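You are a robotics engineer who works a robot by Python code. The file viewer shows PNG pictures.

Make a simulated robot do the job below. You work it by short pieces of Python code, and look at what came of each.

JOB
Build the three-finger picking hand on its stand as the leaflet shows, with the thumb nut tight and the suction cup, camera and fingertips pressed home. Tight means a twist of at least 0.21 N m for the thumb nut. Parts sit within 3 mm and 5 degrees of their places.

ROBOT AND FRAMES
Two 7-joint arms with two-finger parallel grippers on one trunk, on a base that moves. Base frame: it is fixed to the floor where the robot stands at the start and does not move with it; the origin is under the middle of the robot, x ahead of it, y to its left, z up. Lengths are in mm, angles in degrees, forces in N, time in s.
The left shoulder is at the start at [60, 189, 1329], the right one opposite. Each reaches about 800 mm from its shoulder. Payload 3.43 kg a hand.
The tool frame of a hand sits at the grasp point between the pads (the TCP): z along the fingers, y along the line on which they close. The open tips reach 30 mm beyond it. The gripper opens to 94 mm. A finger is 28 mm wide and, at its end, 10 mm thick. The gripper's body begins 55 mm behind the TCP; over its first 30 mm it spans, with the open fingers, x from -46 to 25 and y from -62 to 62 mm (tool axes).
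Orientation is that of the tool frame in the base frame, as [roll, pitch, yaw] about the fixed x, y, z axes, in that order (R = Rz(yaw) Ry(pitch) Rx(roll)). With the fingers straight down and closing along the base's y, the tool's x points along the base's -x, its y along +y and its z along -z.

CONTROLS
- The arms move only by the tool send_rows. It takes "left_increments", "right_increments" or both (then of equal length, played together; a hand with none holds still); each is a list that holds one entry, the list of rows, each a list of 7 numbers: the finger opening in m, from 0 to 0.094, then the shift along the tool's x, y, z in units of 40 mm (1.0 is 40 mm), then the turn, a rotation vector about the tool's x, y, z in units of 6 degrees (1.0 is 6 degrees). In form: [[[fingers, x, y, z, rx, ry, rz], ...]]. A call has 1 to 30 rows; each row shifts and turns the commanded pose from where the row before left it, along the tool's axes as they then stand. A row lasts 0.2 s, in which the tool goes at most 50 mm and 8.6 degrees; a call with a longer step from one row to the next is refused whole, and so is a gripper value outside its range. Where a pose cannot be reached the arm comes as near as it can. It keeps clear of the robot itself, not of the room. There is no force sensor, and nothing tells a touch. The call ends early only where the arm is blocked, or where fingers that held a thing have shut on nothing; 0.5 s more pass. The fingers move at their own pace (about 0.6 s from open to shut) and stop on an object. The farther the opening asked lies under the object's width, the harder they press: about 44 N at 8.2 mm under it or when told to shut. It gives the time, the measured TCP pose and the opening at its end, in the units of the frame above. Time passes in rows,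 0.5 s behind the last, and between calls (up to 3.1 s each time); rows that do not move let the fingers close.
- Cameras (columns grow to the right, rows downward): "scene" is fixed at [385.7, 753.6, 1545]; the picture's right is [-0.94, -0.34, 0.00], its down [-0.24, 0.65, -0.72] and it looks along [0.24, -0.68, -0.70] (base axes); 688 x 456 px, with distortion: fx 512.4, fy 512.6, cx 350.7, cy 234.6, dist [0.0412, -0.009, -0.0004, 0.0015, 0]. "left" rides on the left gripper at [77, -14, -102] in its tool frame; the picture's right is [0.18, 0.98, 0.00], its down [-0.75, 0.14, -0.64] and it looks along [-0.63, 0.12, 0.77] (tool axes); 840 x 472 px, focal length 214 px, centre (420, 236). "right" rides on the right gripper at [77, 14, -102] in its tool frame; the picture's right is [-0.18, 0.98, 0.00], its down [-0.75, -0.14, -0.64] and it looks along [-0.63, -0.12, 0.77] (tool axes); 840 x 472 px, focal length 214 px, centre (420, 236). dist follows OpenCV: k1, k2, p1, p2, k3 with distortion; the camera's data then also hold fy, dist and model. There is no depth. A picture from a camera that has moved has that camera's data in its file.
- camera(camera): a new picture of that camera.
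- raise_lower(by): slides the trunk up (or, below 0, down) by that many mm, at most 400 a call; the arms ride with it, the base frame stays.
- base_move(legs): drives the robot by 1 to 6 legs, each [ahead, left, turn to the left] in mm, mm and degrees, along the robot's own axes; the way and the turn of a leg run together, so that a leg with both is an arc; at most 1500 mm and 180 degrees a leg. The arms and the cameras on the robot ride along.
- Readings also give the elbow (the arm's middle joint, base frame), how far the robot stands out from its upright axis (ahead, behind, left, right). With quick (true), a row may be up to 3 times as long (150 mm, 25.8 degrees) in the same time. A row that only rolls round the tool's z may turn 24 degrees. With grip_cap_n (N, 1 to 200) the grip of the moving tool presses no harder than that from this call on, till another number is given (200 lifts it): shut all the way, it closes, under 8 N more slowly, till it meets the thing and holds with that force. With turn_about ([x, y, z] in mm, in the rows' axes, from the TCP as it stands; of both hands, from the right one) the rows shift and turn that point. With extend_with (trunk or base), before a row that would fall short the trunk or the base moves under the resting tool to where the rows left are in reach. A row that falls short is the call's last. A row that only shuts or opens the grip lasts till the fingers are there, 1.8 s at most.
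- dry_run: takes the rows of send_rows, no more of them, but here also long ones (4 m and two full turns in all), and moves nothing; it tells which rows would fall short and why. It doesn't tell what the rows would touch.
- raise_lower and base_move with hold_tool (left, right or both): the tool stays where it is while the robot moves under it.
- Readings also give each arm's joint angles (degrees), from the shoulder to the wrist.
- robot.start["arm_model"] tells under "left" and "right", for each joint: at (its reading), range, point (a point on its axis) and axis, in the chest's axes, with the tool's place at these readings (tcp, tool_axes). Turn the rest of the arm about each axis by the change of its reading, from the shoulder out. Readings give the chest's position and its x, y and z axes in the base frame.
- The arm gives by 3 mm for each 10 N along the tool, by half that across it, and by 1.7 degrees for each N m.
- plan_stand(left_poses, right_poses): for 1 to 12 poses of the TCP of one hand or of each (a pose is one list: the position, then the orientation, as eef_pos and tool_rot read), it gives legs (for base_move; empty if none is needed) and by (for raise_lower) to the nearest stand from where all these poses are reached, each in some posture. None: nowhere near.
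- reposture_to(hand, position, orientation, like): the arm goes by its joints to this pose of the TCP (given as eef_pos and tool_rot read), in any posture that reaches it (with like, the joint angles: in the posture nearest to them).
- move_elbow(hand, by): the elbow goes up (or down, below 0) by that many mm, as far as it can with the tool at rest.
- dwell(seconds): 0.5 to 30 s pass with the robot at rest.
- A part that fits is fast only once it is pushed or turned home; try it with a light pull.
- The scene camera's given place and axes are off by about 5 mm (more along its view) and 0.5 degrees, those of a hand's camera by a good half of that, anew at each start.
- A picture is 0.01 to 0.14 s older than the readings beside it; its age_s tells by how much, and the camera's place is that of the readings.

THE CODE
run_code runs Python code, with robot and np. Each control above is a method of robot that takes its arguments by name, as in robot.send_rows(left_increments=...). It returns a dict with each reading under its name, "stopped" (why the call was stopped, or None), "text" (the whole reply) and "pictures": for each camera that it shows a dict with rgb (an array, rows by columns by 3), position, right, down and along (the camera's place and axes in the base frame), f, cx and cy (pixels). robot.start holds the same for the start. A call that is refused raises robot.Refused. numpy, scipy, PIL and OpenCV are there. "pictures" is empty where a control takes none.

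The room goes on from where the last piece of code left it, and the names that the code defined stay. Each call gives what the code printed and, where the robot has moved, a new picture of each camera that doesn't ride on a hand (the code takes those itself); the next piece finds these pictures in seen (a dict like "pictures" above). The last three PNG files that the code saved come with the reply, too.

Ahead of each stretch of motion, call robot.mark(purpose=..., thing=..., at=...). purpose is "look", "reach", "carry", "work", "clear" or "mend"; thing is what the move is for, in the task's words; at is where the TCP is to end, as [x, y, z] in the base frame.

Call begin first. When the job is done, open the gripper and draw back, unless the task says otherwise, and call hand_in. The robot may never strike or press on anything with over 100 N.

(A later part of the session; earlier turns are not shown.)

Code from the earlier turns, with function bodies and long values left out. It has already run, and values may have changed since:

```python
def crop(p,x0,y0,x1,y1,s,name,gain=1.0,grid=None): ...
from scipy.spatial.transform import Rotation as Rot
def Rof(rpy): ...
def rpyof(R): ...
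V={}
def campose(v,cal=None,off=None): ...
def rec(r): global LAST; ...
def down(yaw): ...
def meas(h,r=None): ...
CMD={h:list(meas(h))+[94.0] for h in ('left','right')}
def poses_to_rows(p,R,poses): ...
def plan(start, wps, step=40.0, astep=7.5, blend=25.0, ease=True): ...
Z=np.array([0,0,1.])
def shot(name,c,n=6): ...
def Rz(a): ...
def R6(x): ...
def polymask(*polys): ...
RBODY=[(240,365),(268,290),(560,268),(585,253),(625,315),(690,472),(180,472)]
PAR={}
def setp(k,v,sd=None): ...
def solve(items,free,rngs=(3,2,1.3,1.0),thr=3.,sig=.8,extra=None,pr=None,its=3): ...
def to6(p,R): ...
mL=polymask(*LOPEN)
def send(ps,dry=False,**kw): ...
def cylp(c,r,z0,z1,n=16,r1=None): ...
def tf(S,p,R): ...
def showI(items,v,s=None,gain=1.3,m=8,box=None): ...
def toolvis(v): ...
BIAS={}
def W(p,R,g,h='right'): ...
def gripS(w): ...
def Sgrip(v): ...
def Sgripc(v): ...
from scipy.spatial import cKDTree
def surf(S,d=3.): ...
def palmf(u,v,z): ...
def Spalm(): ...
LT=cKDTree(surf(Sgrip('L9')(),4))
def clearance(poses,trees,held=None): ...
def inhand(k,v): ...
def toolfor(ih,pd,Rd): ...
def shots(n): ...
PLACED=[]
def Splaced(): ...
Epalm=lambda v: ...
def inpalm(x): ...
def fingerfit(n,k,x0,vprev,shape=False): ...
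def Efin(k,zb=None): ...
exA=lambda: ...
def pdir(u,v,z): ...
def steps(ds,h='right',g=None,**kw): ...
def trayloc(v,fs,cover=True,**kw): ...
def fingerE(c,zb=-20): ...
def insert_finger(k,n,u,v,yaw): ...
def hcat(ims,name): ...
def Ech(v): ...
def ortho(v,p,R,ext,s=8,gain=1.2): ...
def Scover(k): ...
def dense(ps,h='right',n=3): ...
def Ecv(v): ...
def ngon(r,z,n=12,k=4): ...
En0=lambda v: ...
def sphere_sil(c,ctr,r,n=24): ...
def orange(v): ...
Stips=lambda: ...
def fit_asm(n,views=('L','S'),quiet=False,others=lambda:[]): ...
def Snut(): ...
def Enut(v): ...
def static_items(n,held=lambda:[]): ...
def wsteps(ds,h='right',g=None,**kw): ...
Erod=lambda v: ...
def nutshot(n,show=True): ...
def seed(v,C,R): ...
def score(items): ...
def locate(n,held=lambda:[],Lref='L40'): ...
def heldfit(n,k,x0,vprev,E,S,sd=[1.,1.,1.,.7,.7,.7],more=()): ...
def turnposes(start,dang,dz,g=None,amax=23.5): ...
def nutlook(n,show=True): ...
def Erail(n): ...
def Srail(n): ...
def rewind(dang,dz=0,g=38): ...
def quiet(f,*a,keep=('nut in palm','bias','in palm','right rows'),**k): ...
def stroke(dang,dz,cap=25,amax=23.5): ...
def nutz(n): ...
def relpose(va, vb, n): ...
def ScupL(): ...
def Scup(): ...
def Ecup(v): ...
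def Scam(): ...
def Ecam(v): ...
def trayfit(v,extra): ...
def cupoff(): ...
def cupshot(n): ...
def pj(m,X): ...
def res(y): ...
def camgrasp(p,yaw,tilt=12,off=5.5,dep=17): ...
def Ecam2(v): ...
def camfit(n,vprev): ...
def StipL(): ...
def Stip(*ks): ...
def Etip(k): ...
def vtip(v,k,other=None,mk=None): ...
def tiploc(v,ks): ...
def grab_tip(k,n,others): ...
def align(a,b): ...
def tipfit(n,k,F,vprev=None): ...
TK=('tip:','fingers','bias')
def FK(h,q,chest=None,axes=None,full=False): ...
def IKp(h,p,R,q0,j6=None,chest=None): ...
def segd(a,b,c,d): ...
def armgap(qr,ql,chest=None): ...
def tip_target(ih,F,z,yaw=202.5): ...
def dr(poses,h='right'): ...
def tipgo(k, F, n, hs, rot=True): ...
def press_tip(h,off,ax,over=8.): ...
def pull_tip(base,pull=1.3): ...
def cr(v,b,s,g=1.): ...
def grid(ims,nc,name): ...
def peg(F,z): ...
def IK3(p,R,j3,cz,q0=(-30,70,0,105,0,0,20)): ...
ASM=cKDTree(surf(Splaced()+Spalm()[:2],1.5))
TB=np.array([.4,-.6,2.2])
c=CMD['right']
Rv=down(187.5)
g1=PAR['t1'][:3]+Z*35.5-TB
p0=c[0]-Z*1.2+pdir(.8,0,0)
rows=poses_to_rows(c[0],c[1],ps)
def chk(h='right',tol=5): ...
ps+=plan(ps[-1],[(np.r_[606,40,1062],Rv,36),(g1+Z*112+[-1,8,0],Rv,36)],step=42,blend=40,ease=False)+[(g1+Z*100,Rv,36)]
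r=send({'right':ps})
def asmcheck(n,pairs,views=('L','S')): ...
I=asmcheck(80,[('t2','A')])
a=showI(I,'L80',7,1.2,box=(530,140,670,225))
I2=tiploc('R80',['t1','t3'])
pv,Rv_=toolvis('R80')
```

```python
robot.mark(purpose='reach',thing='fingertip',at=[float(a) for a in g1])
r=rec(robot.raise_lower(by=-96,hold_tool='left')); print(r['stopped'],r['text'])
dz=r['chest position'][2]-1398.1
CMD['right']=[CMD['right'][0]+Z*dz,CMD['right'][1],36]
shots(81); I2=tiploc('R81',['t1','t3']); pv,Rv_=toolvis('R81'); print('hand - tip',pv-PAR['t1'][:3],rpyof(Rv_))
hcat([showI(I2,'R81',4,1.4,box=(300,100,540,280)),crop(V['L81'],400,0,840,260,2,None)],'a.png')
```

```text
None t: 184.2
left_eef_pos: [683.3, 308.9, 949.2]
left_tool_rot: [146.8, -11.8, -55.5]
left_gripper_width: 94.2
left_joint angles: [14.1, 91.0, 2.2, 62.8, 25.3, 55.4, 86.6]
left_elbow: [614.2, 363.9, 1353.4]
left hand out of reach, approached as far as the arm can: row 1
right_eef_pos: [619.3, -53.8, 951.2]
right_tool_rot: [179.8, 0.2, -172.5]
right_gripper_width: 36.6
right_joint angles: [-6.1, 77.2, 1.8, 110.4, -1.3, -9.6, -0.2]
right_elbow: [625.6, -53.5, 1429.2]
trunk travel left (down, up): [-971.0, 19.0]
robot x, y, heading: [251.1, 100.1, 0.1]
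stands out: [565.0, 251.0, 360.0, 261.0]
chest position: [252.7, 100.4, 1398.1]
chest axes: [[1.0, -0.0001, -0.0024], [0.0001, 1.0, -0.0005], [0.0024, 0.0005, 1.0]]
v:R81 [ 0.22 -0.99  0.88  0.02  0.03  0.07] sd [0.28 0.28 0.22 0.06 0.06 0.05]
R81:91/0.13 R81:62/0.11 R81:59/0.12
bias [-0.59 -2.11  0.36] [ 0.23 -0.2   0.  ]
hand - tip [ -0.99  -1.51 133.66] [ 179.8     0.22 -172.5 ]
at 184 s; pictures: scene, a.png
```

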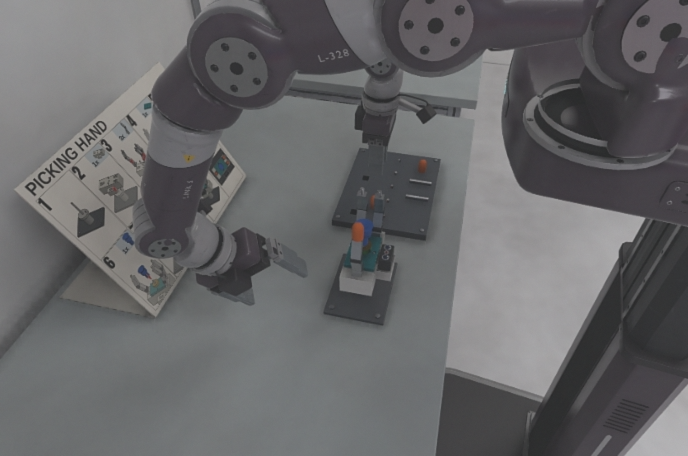

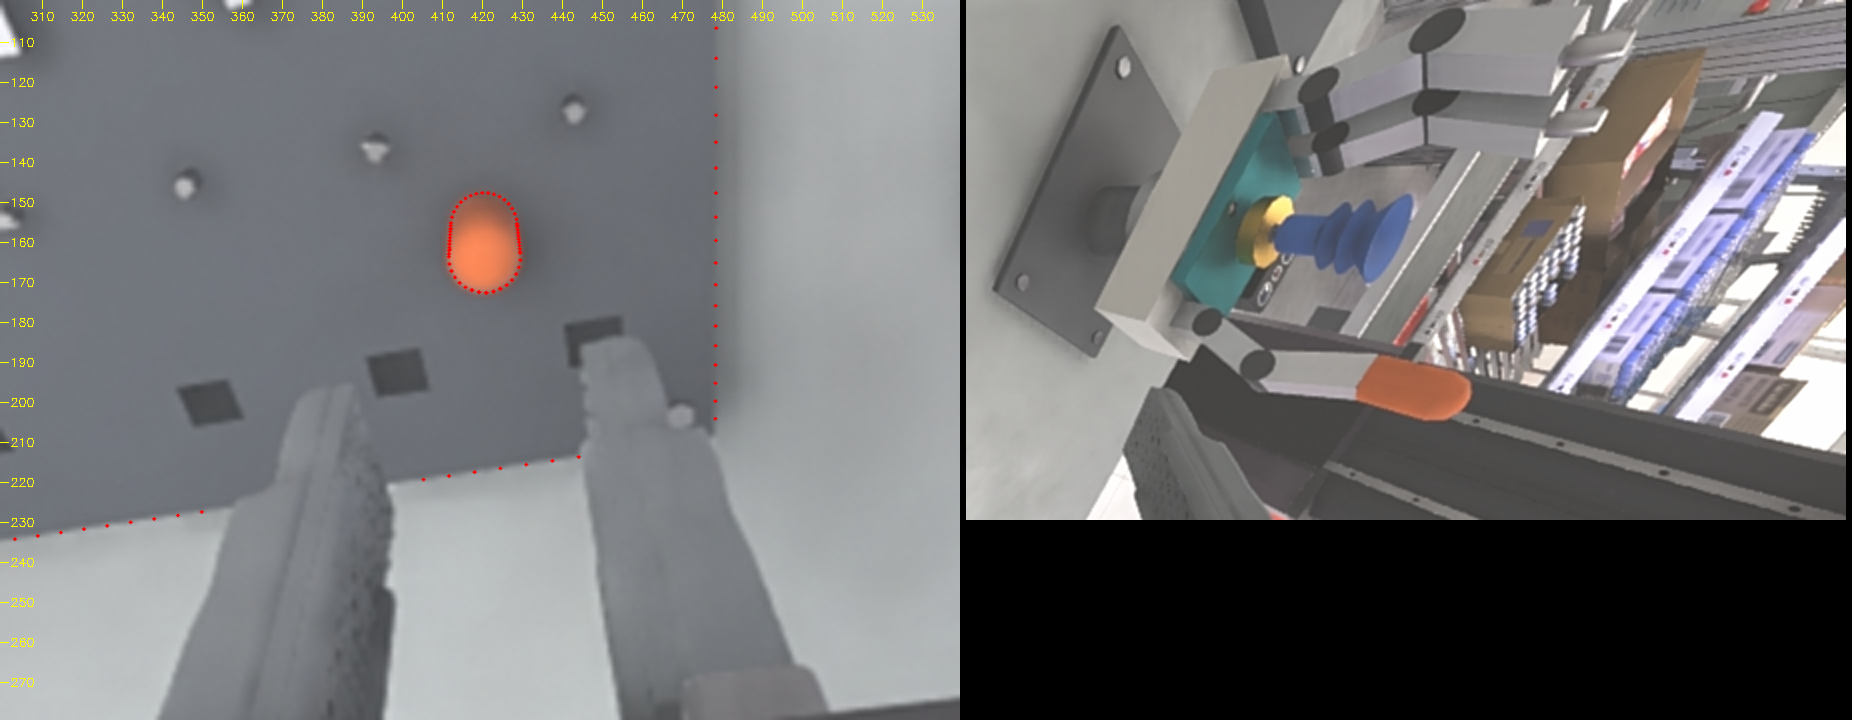

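```python
RT=Rof([180,12,187.5]); print(rpyof(RT),RT[:,2])
def gpose(k): return PAR[k][:3]+Z*14-RT[:,2]*21.8
BIAS['right']=(np.array([-.5,-1.7,.7]),BIAS['right'][1])
w=W(gpose('t1'),RT,36); up=(w[0]+Z*34,w[1],36)
ps=plan(CMD['right'],[up,w],step=32,blend=10); print(np.round([p[0] for p in ps]).T)
print('lowest',min((surf(gripS(36),3)@R.T+p)[:,2].min() for p,R,g in ps))
robot.mark(purpose='reach',thing='fingertip',at=[float(a) for a in w[0]])
r=send({'right':ps}); chk()
shot('R82','right'); I2=tiploc('R82',['t1','t3']); pv,Rv_=toolvis('R82'); print('hand - aim',pv-gpose('t1'),rpyof(Rv_),inhand('t1','R82')[0])
hcat([showI(I2,'R82',4,1.4,box=(300,100,540,280))],'a.png')
```

```text
[ 180.    12.  -172.5] [ 0.21  0.03 -0.98]
[[620. 619. 617. 617. 617.]
 [-52. -52. -52. -52. -52.]
 [942. 919. 888. 865. 854.]]
lowest 821.4264666325271
right rows 5 t 186.0 pos [617.5 -51.6 851.2] rot [-180.0, 12.0, -172.5] w 36.6 | meas-cmd [ 0.5   0.22 -2.55] [ 0.23 -0.2   0.  ] stopped None chest [252.6, 100.4, 1398.1]
joints [-6.3, 94.5, 6.1, 96.1, -0.6, -28.9, -0.7]
v:R82 [ 0.35 -0.23  0.05  0.01  0.09  0.07] sd [0.19 0.17 0.15 0.05 0.06 0.04]
R82:65/0.14 R82:48/0.18 R82:51/0.14
bias [-0.18 -1.21 -0.03] [ 0.31 -0.24  0.05]
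hand - aim [ 0.32  0.49 -0.73] [ 179.93   12.05 -172.47] [ 3.16 -0.49 34.69]
at 186 s; pictures: scene, a.png
```

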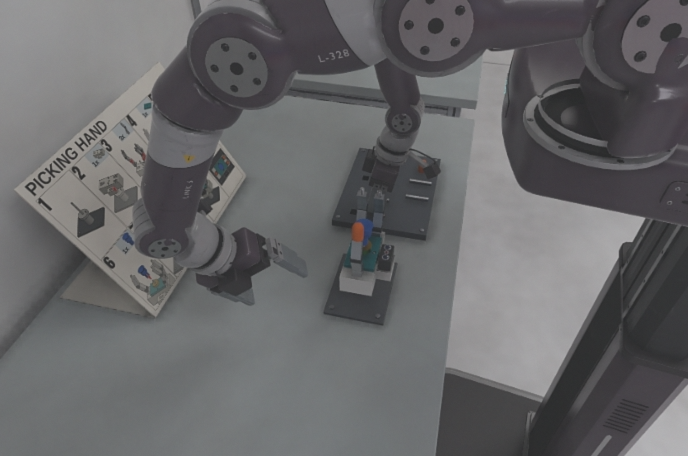

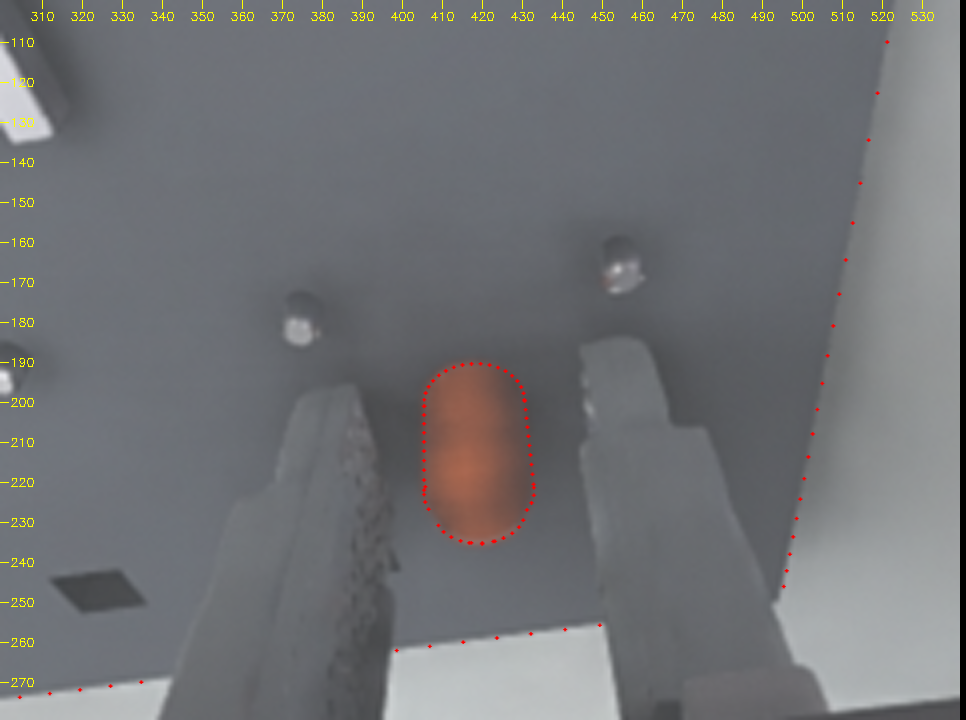

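```python
ih=grab_tip('t1',83,['t3'])
def tip_target(ih,F,z):
    p,ax=peg(F,z); ax=(ax+Z)/np.linalg.norm(ax+Z); R=align(RT@ih[1][:,2],ax)@RT; return p-R@ih[0],R,ax
def carry_plan(F):
    c=CMD['right']; pt,Rt,ax=tip_target(ih,F,105.5); w=W(pt,Rt,0)
    ps=[(c[0]+Z*7,c[1],0),(c[0]+Z*28,c[1],0)]
    mid=np.r_[c[0][:2]*.62+w[0][:2]*.38,w[0][2]+12] if abs(c[0][1]-w[0][1])<200 else np.r_[w[0][:2]+(c[0][:2]-w[0][:2])*.33,w[0][2]+14]
    ps+=plan(ps[-1],[(c[0]+Z*60,c[1],0),(mid,w[1],0),(w[0]+[0,-14,19],w[1],0)],step=42,blend=45,ease=False)
    ps+=[(w[0]+[0,-2,13],w[1],0),(w[0]+Z*4,w[1],0),w]
    print(np.round([p[0] for p in ps]).T,rpyof(w[1]))
    held=tf([cylp((0,0),9,0,29)],ih[0],ih[1])
    clearance(dense(ps),{'asm':ASM,'left':LT},held=(held,17)); print(dr(ps))
    rows=poses_to_rows(c[0],c[1],ps)
    for sg in (1,-1): print(len(rows),robot.dry_run(right_increments=[rows+[[0,0,0,0,0,0,sg*3.33]]*12])['text'][:100])
    return ps
BIAS['right']=(np.array([-.5,-.7,1.6]),Rot.from_rotvec(np.radians([.35,-.35,0])).as_matrix())
ps=carry_plan('C')
```

```text
right rows 1 t 186.6 pos [617.5 -51.1 851.2] rot [-180.0, 12.0, -172.5] w 16.5 | meas-cmd [ 0.5   0.72 -2.55] [ 0.23 -0.2   0.  ] stopped None chest [252.6, 100.5, 1398.1]
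v:R83 [ 1.29 -1.6   0.44  0.08  0.12  0.1 ] sd [0.23 0.22 0.15 0.05 0.06 0.06]
R83:65/0.08 R83:48/0.12
bias [-0.2  -0.84  0.15] [ 0.38 -0.22  0.09]
t1 [621.64 -52.1  819.15  -0.16  -0.12  -0.  ] sd [0.39 0.5  0.28 0.96 0.89 0.01]
R83:16/0.12
in hand [ 2.48 -0.18 35.  ] [-0.21  0.01 -0.98]
[[ 617.  617.  617.  614.  612.  609.  605.  599.  593.  593.  593.  593.]
 [ -52.  -52.  -49.  -34.  -18.   -1.   23.   57.   95.  107.  109.  109.]
 [ 861.  882.  913.  954.  989. 1023. 1045. 1053. 1057. 1051. 1042. 1038.]] [ 179.89   11.55 -172.52]
asm [99 99 99 99 99 99 98 98 98 95 94 92 90 89 88 89 86 83 77 70 65 55 46 37 29 25 22 20 18 16 13 10  7  5  4  3]
left [267 267 267 267 266 266 265 264 264 260 257 254 252 251 250 249 248 244 238 232 226 216 206 197 186 175 165 160 156 151 149 148 146 145 145 144]
every row is in reach
12 every row is in reach
12 right hand would fall short: row 22, 23, 24 (row 22: joint 3, 7 at its end (1 is at the shoulder); s
at 187 s; pictures: scene
```

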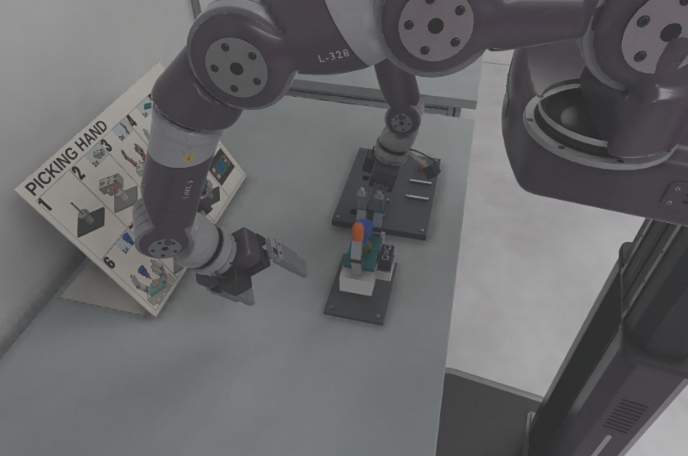

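```python
def simik(ps,h='right'):
    q=np.array(LAST[h+'_joint angles']); out=[]
    for p,R,g in dense(ps,h,6):
        for it in range(3):
            def e(q):
                a,b=FK(h,q); return np.r_[(p-a)/1000,.3*Rot.from_matrix(R@b.T).as_rotvec()]
            e0=e(q); J=np.array([(e0-e(q+np.eye(7)[i]*.01))/np.radians(.01) for i in range(7)]).T
            q=q+np.degrees(J.T@np.linalg.solve(J@J.T+1e-5*np.eye(6),e0))
        out.append(q)
    return np.array(out)[5::6]
Q=simik(ps); print(np.round(Q[:,[2,4,5,6]].T))
assert abs(Q[:,4]).max()<100
robot.mark(purpose='carry',thing='fingertip',at=[float(a) for a in ps[-1][0]])
r=send({'right':ps}); chk()
h,off,ax=quiet(tipfit,84,'t1','C',keep=TK)
```

```text
[[  6.   7.   7.   7.   7.   6.   5.   4.   2.   1.   2.   2.]
 [  0.   0.   0.   2.   3.   5.   7.  12.  19.  22.  21.  21.]
 [-28. -29. -30. -29. -28. -26. -23. -20. -17. -16. -16. -16.]
 [ -1.  -1.  -0.   2.   4.   6.   8.  10.  10.   9.  10.  10.]]
right rows 12 t 190.0 pos [ 590.2  108.1 1037.9] rot [179.6, 11.8, -172.7] w 16.5 | meas-cmd [-2.31 -0.58  0.39] [ 0.31 -0.21 -0.12] stopped None chest [252.6, 101.9, 1398.4]
joints [-38.4, 59.8, 6.2, 120.1, 19.3, -17.5, 12.0]
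tip: height on finger 105.76 off peg (u,v) [0.15 0.66] lean to finger [0.04 0.28] in hand [ 2.59  0.26 34.15]
fingers A[ 0.2   0.15 -2.76] B[0.13 0.28 2.83] C[0.15 0.12 2.43]
bias [-0.82 -1.09  0.98] [ 0.42 -0.28 -0.24]
at 190 s; pictures: scene, a.png
```

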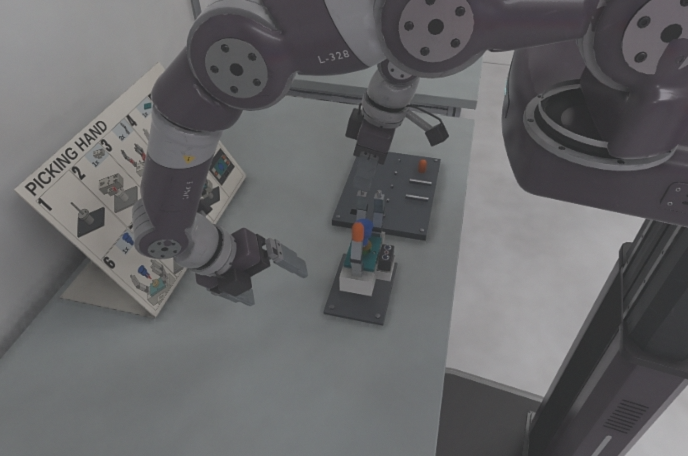

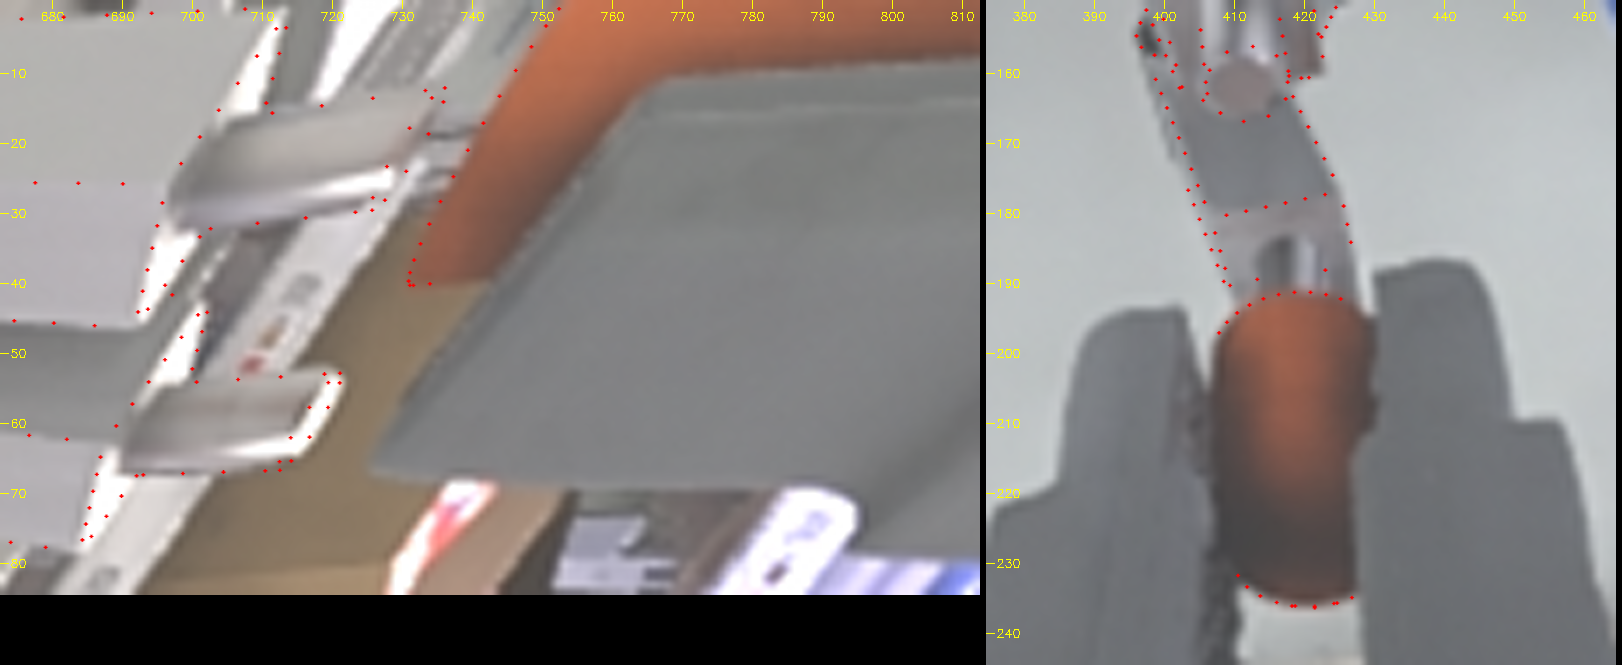

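```python
ps=tipgo('t1','C',84,(104,102,99.5,97),rot=False)
print(np.round([p[0] for p in ps],1),CMD['right'][0])
robot.mark(purpose='carry',thing='fingertip',at=[float(a) for a in ps[-1][0]])
r=send({'right':ps}); chk(tol=7)
h,off,ax=quiet(tipfit,85,'t1','C',keep=TK)
```

```text
[[ 593.2  108.6 1035.8]
 [ 593.2  108.6 1033.8]
 [ 593.2  108.6 1031.3]
 [ 593.2  108.6 1028.8]] [ 592.51  108.68 1037.51]
right rows 4 t 191.1 pos [ 591.7  107.5 1028.4] rot [179.5, 11.8, -172.7] w 16.5 | meas-cmd [-1.46 -1.13 -0.36] [ 0.41 -0.2  -0.1 ] stopped None chest [252.6, 101.9, 1398.4]
joints [-38.1, 61.3, 6.6, 118.8, 18.4, -18.1, 12.7]
tip: height on finger 96.72 off peg (u,v) [-0.65 -0.14] lean to finger [0.03 0.  ] in hand [ 2.63  0.37 34.2 ]
fingers A[ 0.18 -0.03 -2.76] B[0.14 0.25 2.76] C[0.23 0.12 2.21]
bias [-0.5  -2.21  0.8 ] [ 0.48 -0.3  -0.09]
at 191 s; pictures: scene, a.png
```

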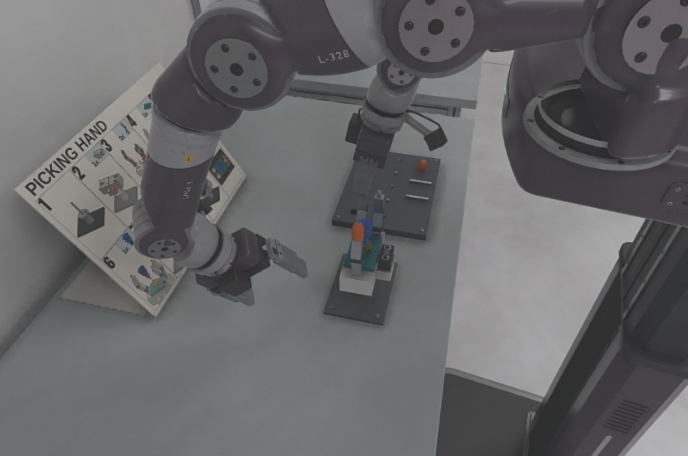

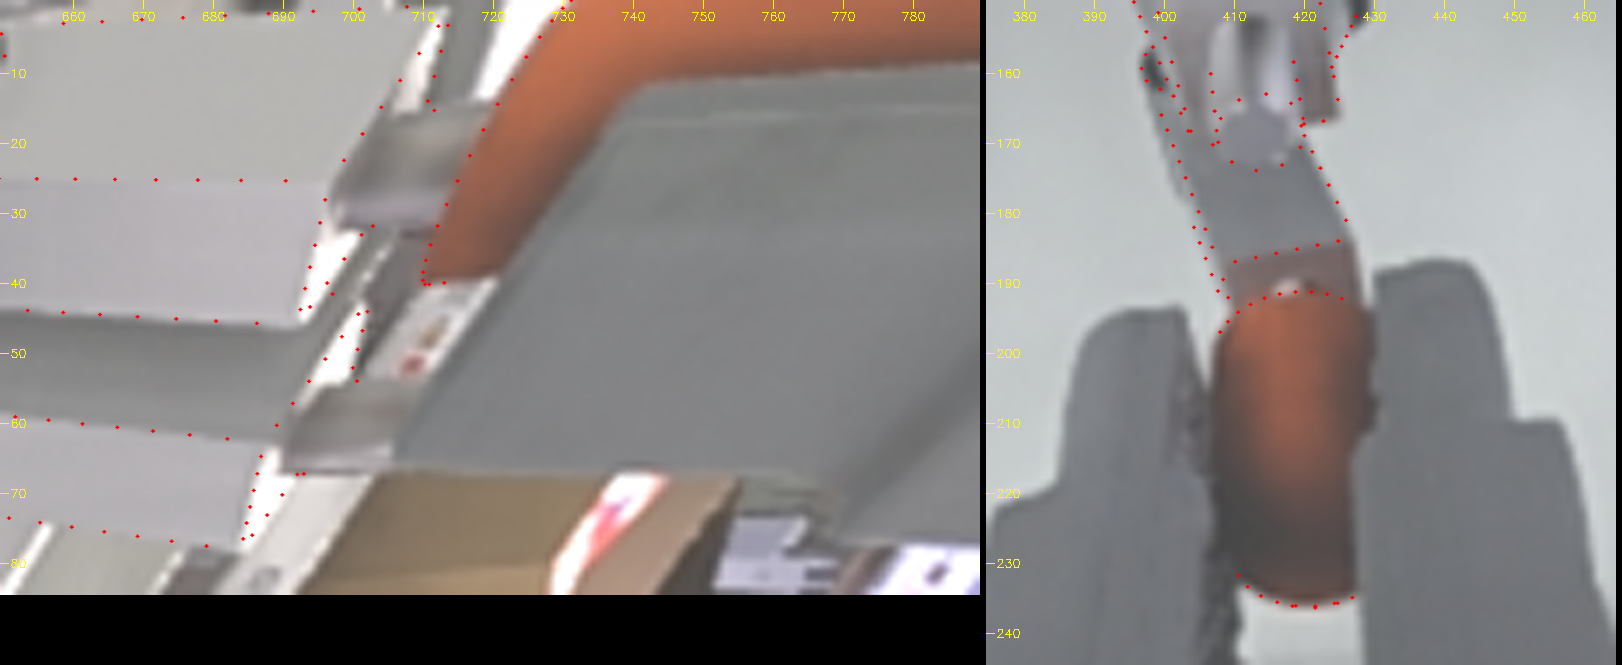

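```python
PD=np.r_[RT[:2,2]*.5,-1.]
def press_tip(h,off,ax,over=8.5):
    d=h-89.4; c=-off*.8
    ds=[c-Z*d*s for s in (.35,.7,1)]+[c-Z*d+PD*over*s for s in (.35,.7,1,1)]
    robot.mark(purpose='work',thing='fingertip',at=[float(a) for a in CMD['right'][0]-Z*d])
    r=wsteps(ds); print(r['right_joint angles'])
def pull_tip(base,pull=1.3):
    d=BIAS['right'][0][2]-base
    robot.mark(purpose='work',thing='fingertip',at=[float(a) for a in CMD['right'][0]-PD*(d+pull)])
    wsteps([-PD*d*.5,-PD*d*.9,-PD*(d+pull*.4),-PD*(d+pull)])
press_tip(h,off,ax)
h,off,ax=quiet(tipfit,86,'t1','C',keep=TK)
```

```text
right rows 7 t 192.6 pos [ 592.   107.5 1021. ] rot [179.5, 12.1, -172.7] w 16.5 | meas-cmd [-1.86 -1.75  8.06] [ 0.45 -0.5  -0.1 ] stopped None chest [250.5, 102.1, 1398.4]
[-38.1, 62.8, 6.8, 117.2, 18.6, -18.3, 12.6]
tip: height on finger 89.57 off peg (u,v) [-0.02 -0.42] lean to finger [0.03 0.19] in hand [ 2.76  0.38 34.02]
fingers A[ 0.23  0.07 -2.92] B[0.15 0.18 2.69] C[-0.03  0.12  2.42]
bias [-1.09 -1.83  9.06] [ 0.5  -0.47 -0.21]
at 193 s; pictures: scene, a.png
```

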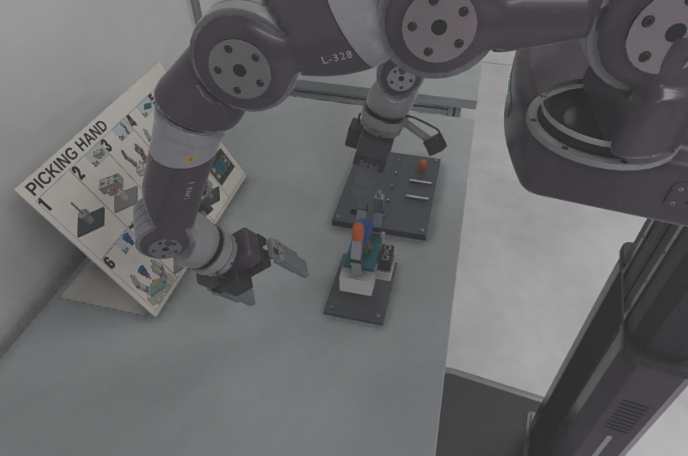

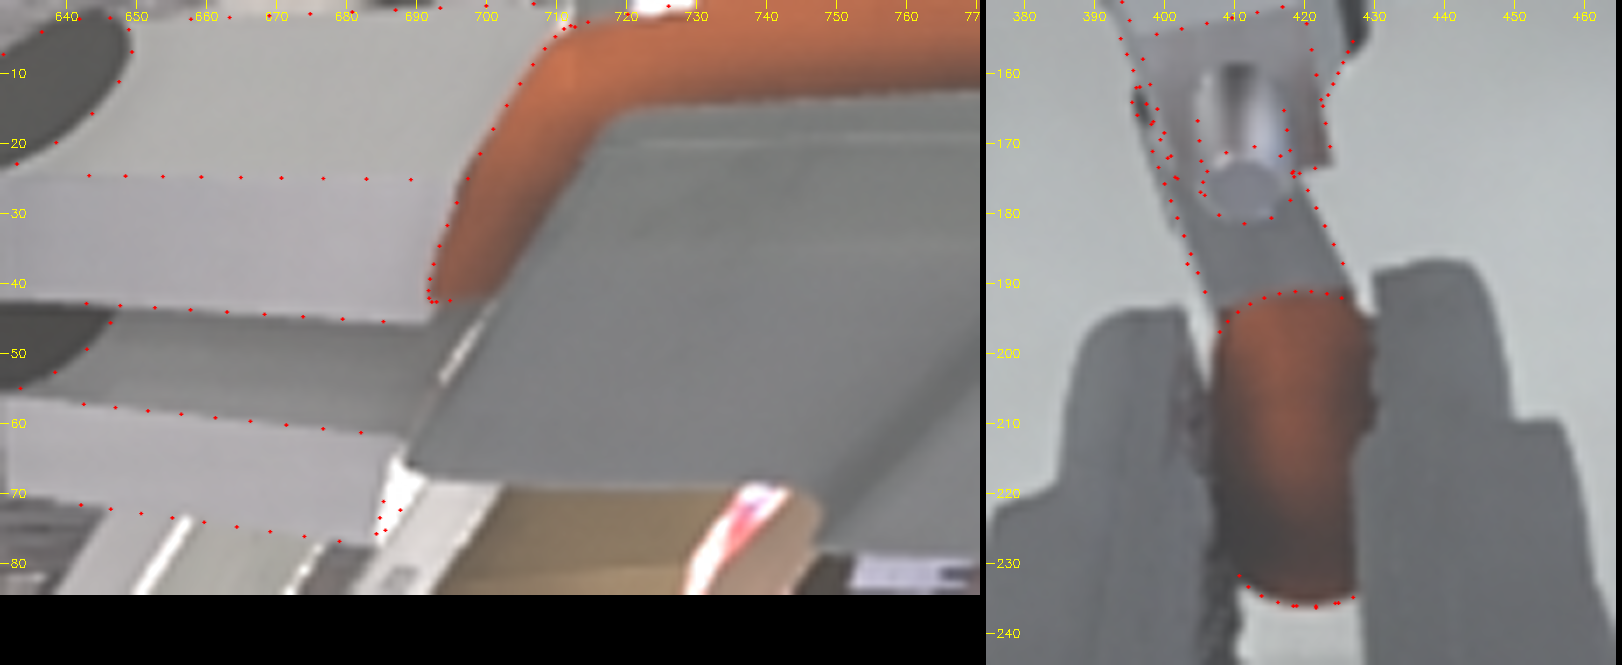

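```python
pull_tip(.9,1.5)
h,off,ax=quiet(tipfit,87,'t1','C',keep=TK)
```

```text
right rows 4 t 193.7 pos [ 591.9  107.2 1021.2] rot [179.5, 11.7, -172.7] w 16.5 | meas-cmd [-0.97 -1.92 -1.41] [ 0.39 -0.1  -0.1 ] stopped None chest [251.9, 101.6, 1397.4]
tip: height on finger 89.7 off peg (u,v) [ 0.07 -0.47] lean to finger [ 0.27 -0.14] in hand [ 2.83  0.35 33.95]
fingers A[ 0.26  0.24 -2.75] B[0.23 0.33 2.77] C[0.15 0.03 2.28]
bias [-0.19 -1.85 -0.33] [ 0.5  -0.27 -0.21]
at 194 s; pictures: scene, a.png
```

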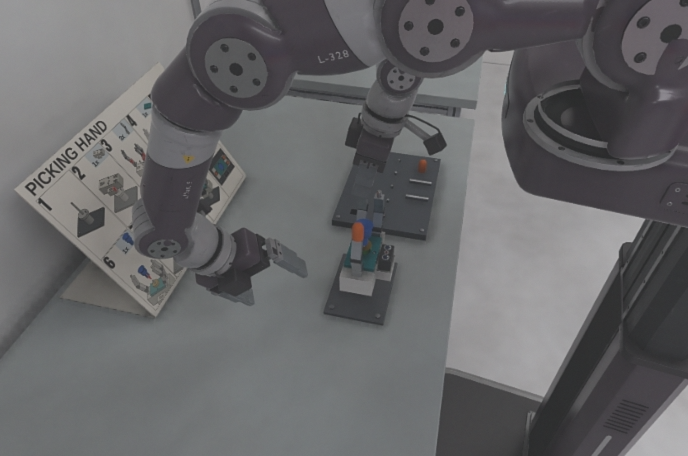

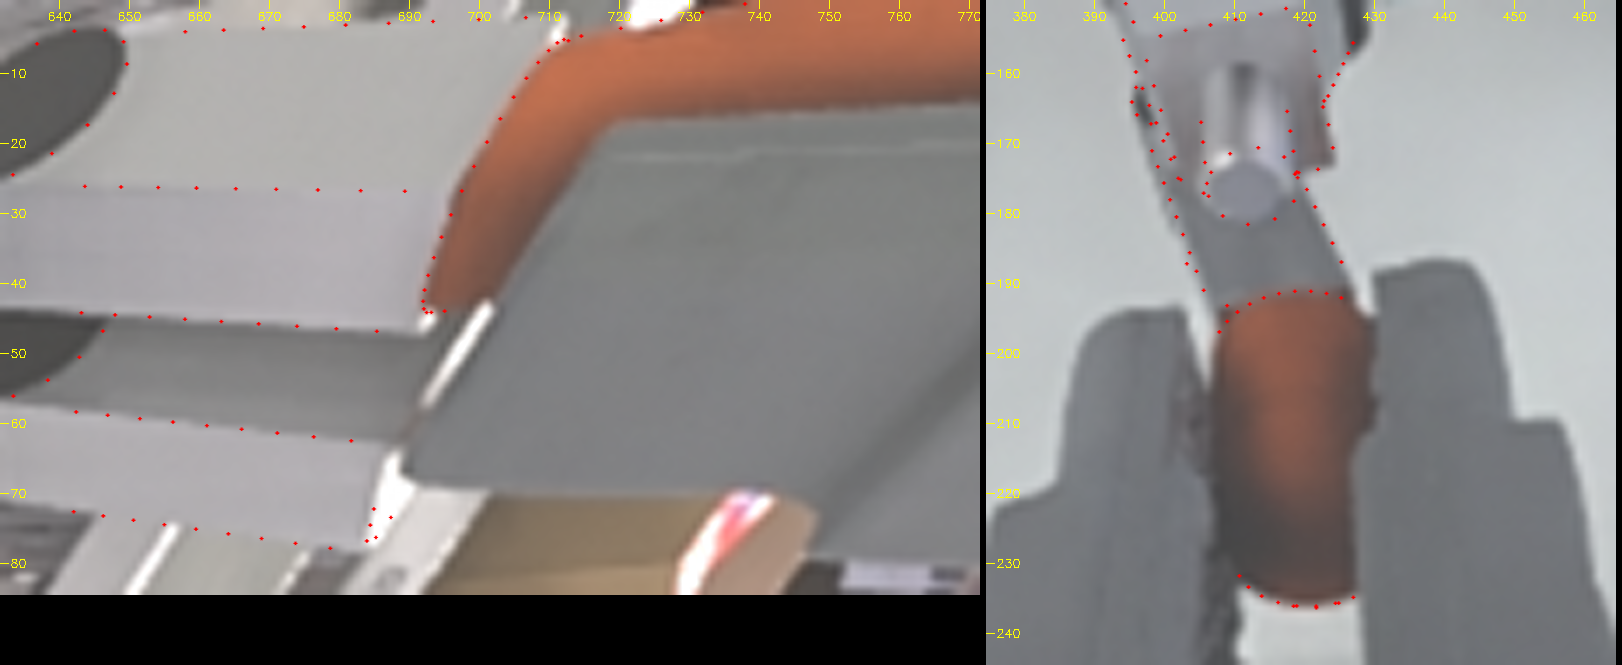

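```python
PLACED.append(Stip('t1')); ASM=cKDTree(surf(Splaced()+Spalm()[:2],1.5))
c=CMD['right']; p0=c[0]-Z*1.2
BIAS['right']=(np.array([-.2,-1.1,.2]),Rot.from_rotvec(np.radians([.3,-.22,0])).as_matrix())
w=W(gpose('t3'),RT,36)
ps=[(p0,c[1],34),(p0,c[1],34),(p0+Z*12,c[1],34),(p0+Z*36,c[1],34),(p0+Z*52+[0,-4,0],c[1],36),(p0+[-3,-32,56],w[1],36)]
ps+=plan(ps[-1],[(p0+[-14,-110,40],w[1],36),(w[0]+[0,0,70],w[1],36),(w[0]+Z*26,w[1],36)],step=44,blend=30,ease=False)+[(w[0]+Z*8,w[1],36),w]
print(np.round([p[0] for p in ps]).T); clearance(dense(ps),{'asm':ASM,'t3':cKDTree(surf(Stip('t3')(),1.5))})
Q=simik(ps); print(np.round(Q[:,[2,4,5,6]].T)); assert abs(Q[:,4]).max()<100
robot.mark(purpose='reach',thing='fingertip',at=[float(a) for a in w[0]])
r=send({'right':ps}); chk()
shots(88); I2=tiploc('R88',['t3']); pv,Rv_=toolvis('R88'); print('hand - aim',pv-gpose('t3'),rpyof(Rv_),inhand('t3','R88')[0])
seed('L88',*campose('L87')); I=asmcheck(88,[('t2','A'),('t1','C')])
hcat([showI(I2,'R88',4,1.4,box=(300,100,540,280)),showI(I,'L88',6,1.2,box=(650,0,800,90))],'a.png')
```

```text
[[ 593.  593.  593.  593.  593.  590.  584.  579.  574.  570.  565.  561.  557.  553.  553.  553.  553.]
 [ 109.  109.  109.  109.  105.   77.   36.   -3.  -39.  -74. -109. -144. -179. -209. -212. -212. -212.]
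 [1021. 1021. 1033. 1057. 1073. 1077. 1069. 1057. 1037. 1014.  991.  969.  946.  918.  880.  862.  854.]]
asm [  7   7   7   7   7   7   7   7   7   7  10  15  20  24  28  27  29  30  31  36  44  53  64  75  85  97 108 118 129 138 148 158 168 177 188 198 207 217 226
 234 242 251 251 251 253 253 253 253 253 253 254]
t3 [324 324 324 324 324 324 325 327 329 333 337 341 342 344 346 339 332 325 313 301 288 276 264 252 238 225 212 198 185 172 159 146 133 120 108  96  85  75  66
  57  48  41  29  19  11   9   8   8   8   8   8]
[[  6.   6.   6.   5.   4.   6.   9.  12.  14.  16.  17.  17.  16.  15.  14.  13.  13.]
 [ 20.  20.  21.  24.  25.  19.  11.   5.   2.  -1.  -4.  -7. -11. -13. -14. -14. -15.]
 [-17. -17. -16. -14. -14. -17. -23. -28. -33. -37. -38. -38. -36. -33. -32. -31. -31.]
 [ 11.  11.  10.   7.   5.   8.   9.   7.   2.  -4. -11. -17. -23. -27. -28. -27. -27.]]
right rows 17 t 198.0 pos [ 551.7 -214.5  851.3] rot [179.9, 11.9, -172.6] w 34.4 | meas-cmd [-1.   -2.06 -3.03] [ 0.38 -0.11 -0.08] stopped None chest [252.5, 99.9, 1398.1]
joints [33.4, 89.8, 17.8, 92.9, -15.6, -30.5, -26.6]
v:R88 [ 0.05 -0.85  0.02  0.02  0.04  0.05] sd [0.19 0.19 0.22 0.07 0.06 0.04]
R88:68/0.07 R88:51/0.13
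bias [ 0.5  -1.71 -1.42] [ 0.46 -0.19 -0.11]
hand - aim [ 0.7  -0.61 -1.62] [ 179.83   11.99 -172.64] [ 3.17  0.61 33.79]
A [48.45  0.03  0.19 -0.29 -2.86 -0.43] peg top [ 52.64   0.47 101.59]
B [-47.86  14.53   0.2   -0.01   2.79 179.56] peg top [-52.17  14.62 101.59]
C [ -47.81  -14.9     0.22   -0.13    2.72 -179.95] peg top [-52.26 -14.69 101.6 ]
CV [ 0.32  0.21  7.71 -0.13 -0.18 -0.1 ]
L88:56/0.27 S88:62/0.19 L88:44/0.17 S88:64/0.10
TIP t2 A height 89.54 off [ 0.28 -0.05  0.  ] in palm [53.25  0.36 90.07] [-0.11  0.17]
TIP t1 C height 89.5 off [-0.19  0.02  0.  ] in palm [-52.75 -14.69  90.04] [-0.01 -0.22]
at 198 s; pictures: scene, a.png
```

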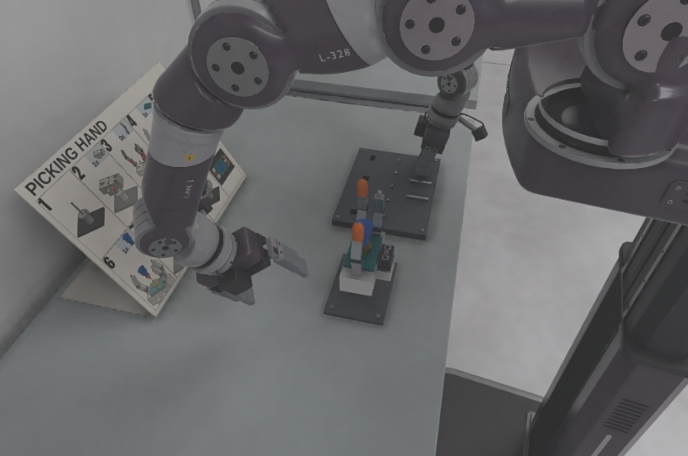

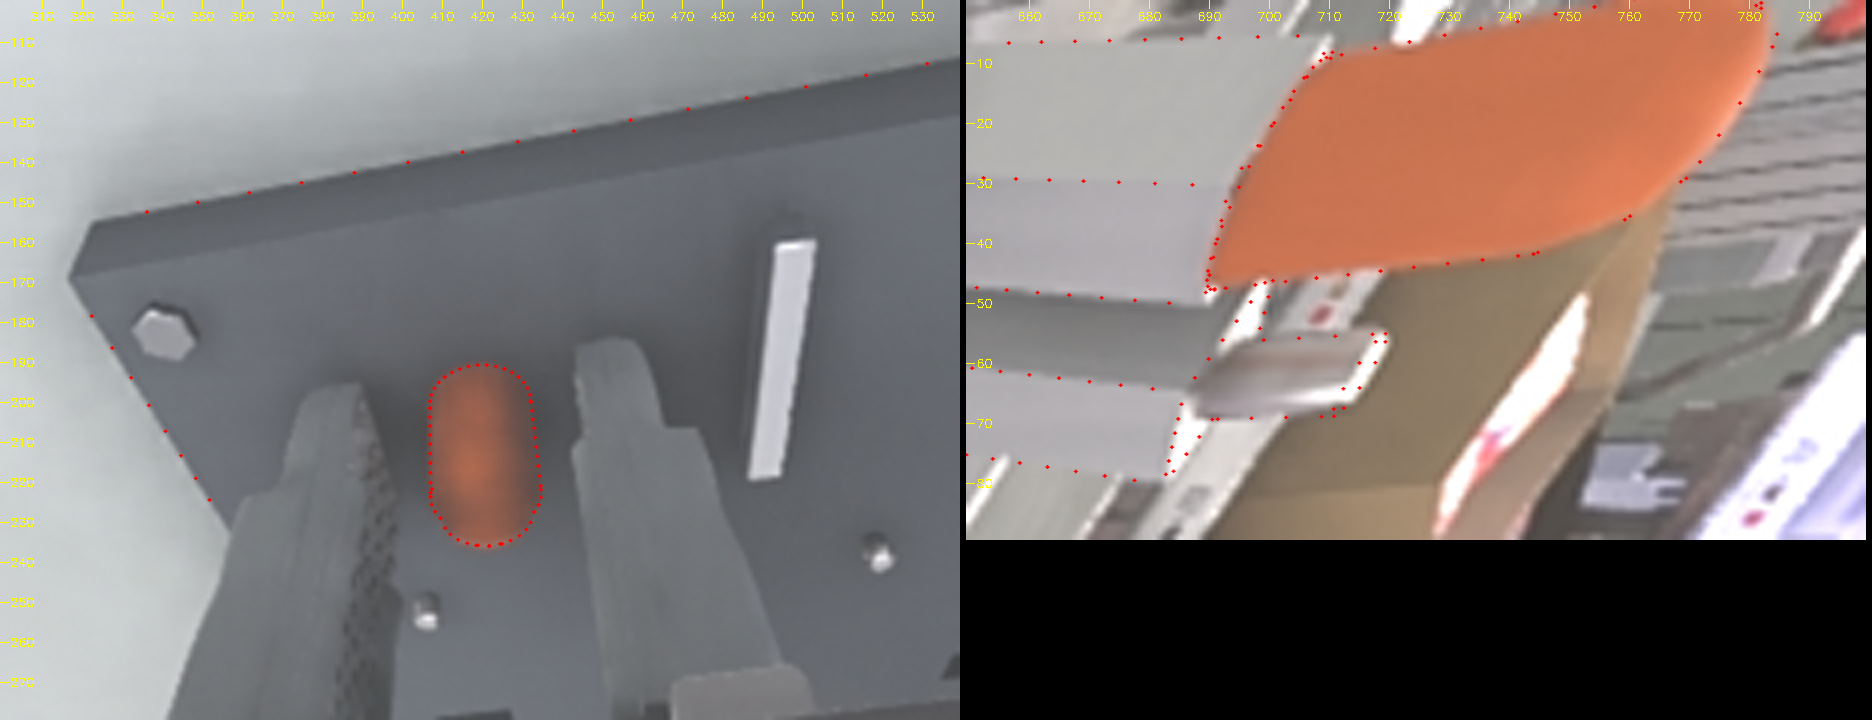

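```python
x0=PAR['t3'].copy(); d=np.array([-.3,.4,1.1])
wsteps([d],g=0); shot('R89','right'); C_,R_c=campose('R88'); seed('R89',C_+d,R_c); tiploc('R89',[])
setp('t3',x0,[1,1,.3,1,1,.01]); solve([vtip('R89','t3',Sgripc('R89'))],['t3'],rngs=(2,1.3,1),its=2)
ih=inhand('t3','R89'); print('in hand',ih[0],ih[1][:,2])
BIAS['right']=(np.array([-.7,-1.5,.9]),Rot.from_rotvec(np.radians([.45,-.3,0])).as_matrix())
ps=carry_plan('B'); Q=simik(ps); print(np.round(Q[:,[2,4,5,6]].T))
```

```text
right rows 1 t 198.7 pos [ 551.6 -214.4  852.4] rot [179.9, 11.8, -172.6] w 16.6 | meas-cmd [-0.8  -2.36 -3.03] [ 0.37 -0.01 -0.08] stopped None chest [252.6, 100.0, 1398.1]
v:R89 [ 0.51  0.08 -0.07 -0.03  0.03  0.06] sd [0.31 0.21 0.21 0.06 0.06 0.05]
R89:73/0.06
bias [ 0.63 -1.44 -1.22] [ 0.43 -0.13 -0.1 ]
t3 [ 558.25 -212.63  819.29   -0.07    0.09   -0.  ] sd [0.36 0.36 0.28 0.91 0.88 0.01]
R89:20/0.09
in hand [ 2.06  0.08 35.26] [-0.21  0.   -0.98]
[[ 552.  552.  553.  554.  555.  556.  557.  558.  559.  561.  562.  562.  562.  562.]
 [-212. -212. -205. -169. -133.  -98.  -63.  -28.   10.   50.   92.  104.  106.  106.]
 [ 862.  883.  914.  943.  966.  989. 1011. 1034. 1049. 1055. 1057. 1051. 1042. 1038.]] [-179.66   11.68 -172.43]
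asm [253 253 253 253 253 252 250 248 247 236 225 215 206 196 187 177 168 158 149 141 134 126 116 106  95  84  72  60  48  37  27  20  18  16  15  13  12  10   7
   6   5   3]
left [434 434 434 433 433 433 430 428 426 414 403 392 382 371 361 352 342 333 324 316 307 300 289 279 268 257 247 234 223 211 198 186 174 170 166 162 160 158 157
 156 156 155]
every row is in reach
14 every row is in reach
14 right hand would fall short: row 24, 25, 26 (row 24: joint 7 at its end (1 is at the shoulder); shor
[[ 18.  19.  20.  22.  23.  23.  22.  21.  19.  16.  13.  12.  13.  13.]
 [-14. -14. -13.  -9.  -6.  -3.   0.   3.   7.  12.  19.  22.  21.  21.]
 [-31. -32. -33. -37. -39. -40. -39. -36. -31. -26. -20. -19. -19. -20.]
 [-27. -27. -27. -22. -16.  -9.  -2.   5.  10.  14.  14.  13.  14.  14.]]
at 199 s; pictures: scene
```

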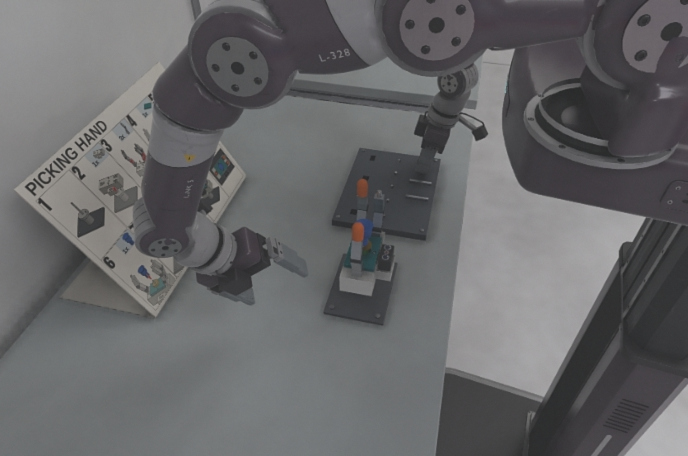

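```python
TC=cKDTree(surf(Stip('t1')(),1.5)); clearance(dense(ps)[-12:]+[(ps[-1][0]-Z*z,ps[-1][1],g) for z,g in((8,0),(16,0),(16,34))],{'tipC':TC},held=([],17))
robot.mark(purpose='carry',thing='fingertip',at=[float(a) for a in ps[-1][0]])
r=send({'right':ps}); chk()
h,off,ax=quiet(tipfit,90,'t3','B',keep=TK)
```

```text
tipC [27 20 18 16 14 14 12 10  8  8  7  7  7  7 12]
right rows 14 t 202.6 pos [ 560.9  103.7 1037.4] rot [179.9, 11.8, -172.6] w 16.6 | meas-cmd [-1.39 -2.57 -0.96] [ 0.44 -0.06 -0.08] stopped None chest [251.5, 101.5, 1399.6]
joints [-41.8, 56.6, 12.3, 121.7, 18.4, -21.5, 16.7]
tip: height on finger 105.96 off peg (u,v) [-0.49  0.57] lean to finger [-0.26  0.26] in hand [ 2.18  0.36 34.32]
fingers A[ 0.28  0.03 -2.86] B[0.24 0.24 2.67] C[ 0.06 -0.36  2.59]
bias [-0.56 -2.66  0.51] [ 0.54 -0.15 -0.18]
at 203 s; pictures: scene, a.png
```

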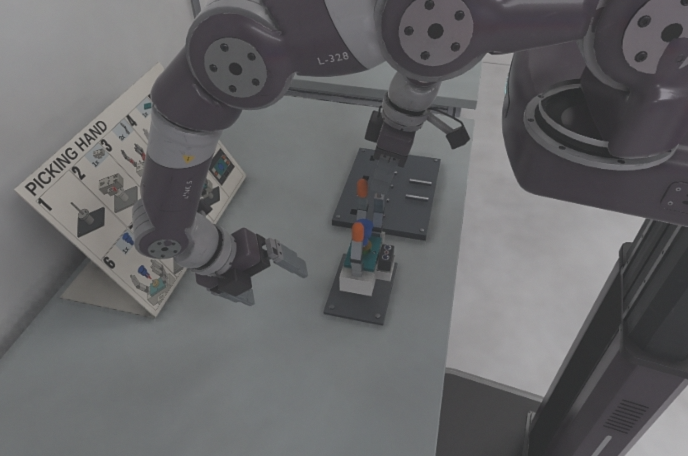

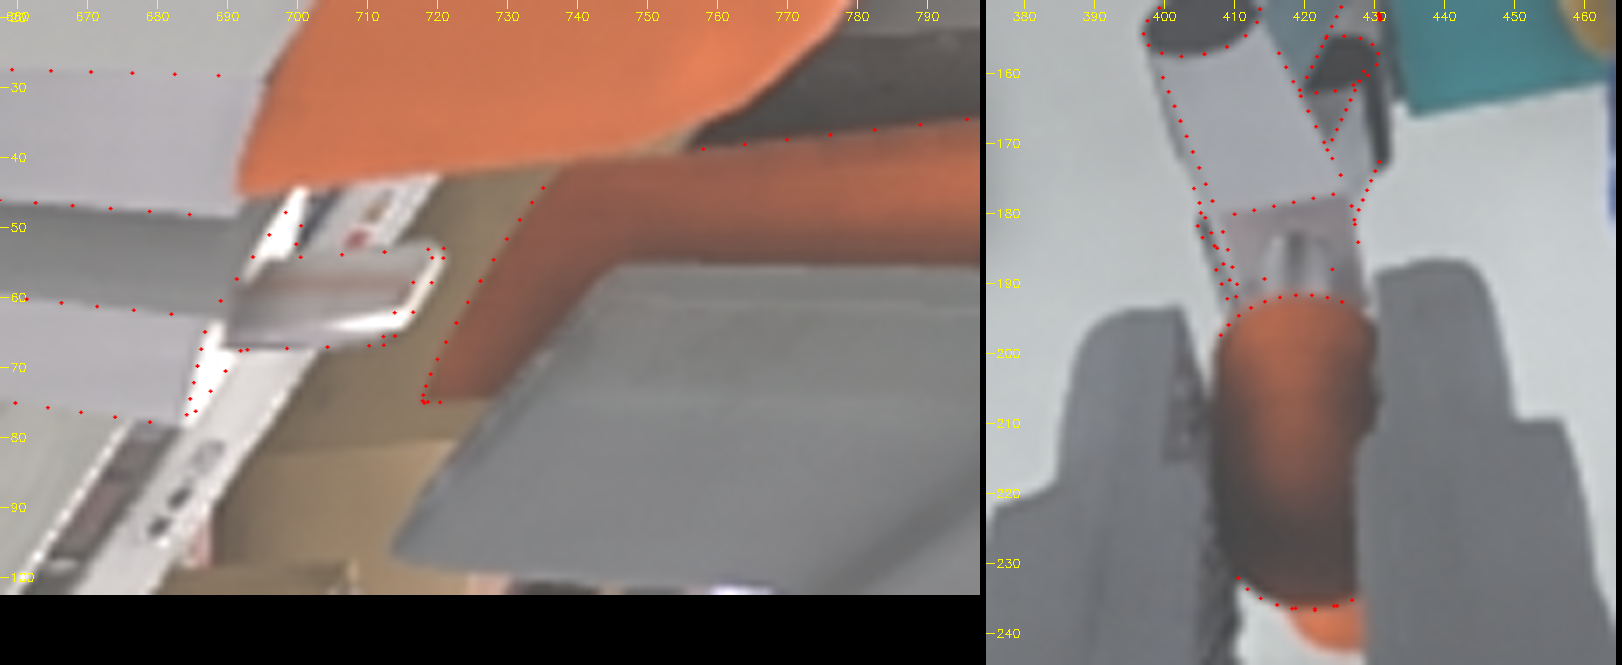

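```python
ps=tipgo('t3','B',90,(104,102,99.5,97),rot=False)
robot.mark(purpose='carry',thing='fingertip',at=[float(a) for a in ps[-1][0]])
r=send({'right':ps}); chk(tol=7)
h,off,ax=quiet(tipfit,91,'t3','B',keep=TK)
```

```text
right rows 4 t 203.9 pos [ 560.8  104.5 1028.9] rot [180.0, 11.8, -172.6] w 16.6 | meas-cmd [-1.96 -2.3  -0.5 ] [ 0.34 -0.07 -0.1 ] stopped None chest [251.5, 101.6, 1399.6]
joints [-41.9, 58.1, 12.6, 120.3, 18.1, -21.9, 17.1]
tip: height on finger 97.59 off peg (u,v) [ 0.17 -0.05] lean to finger [-0.28  0.28] in hand [ 2.37  0.24 34.25]
fingers A[ 0.29  0.01 -2.87] B[0.29 0.03 2.73] C[ 0.1  -0.33  2.59]
bias [-0.77 -2.33  1.12] [ 0.56 -0.14 -0.11]
at 204 s; pictures: scene, a.png
```

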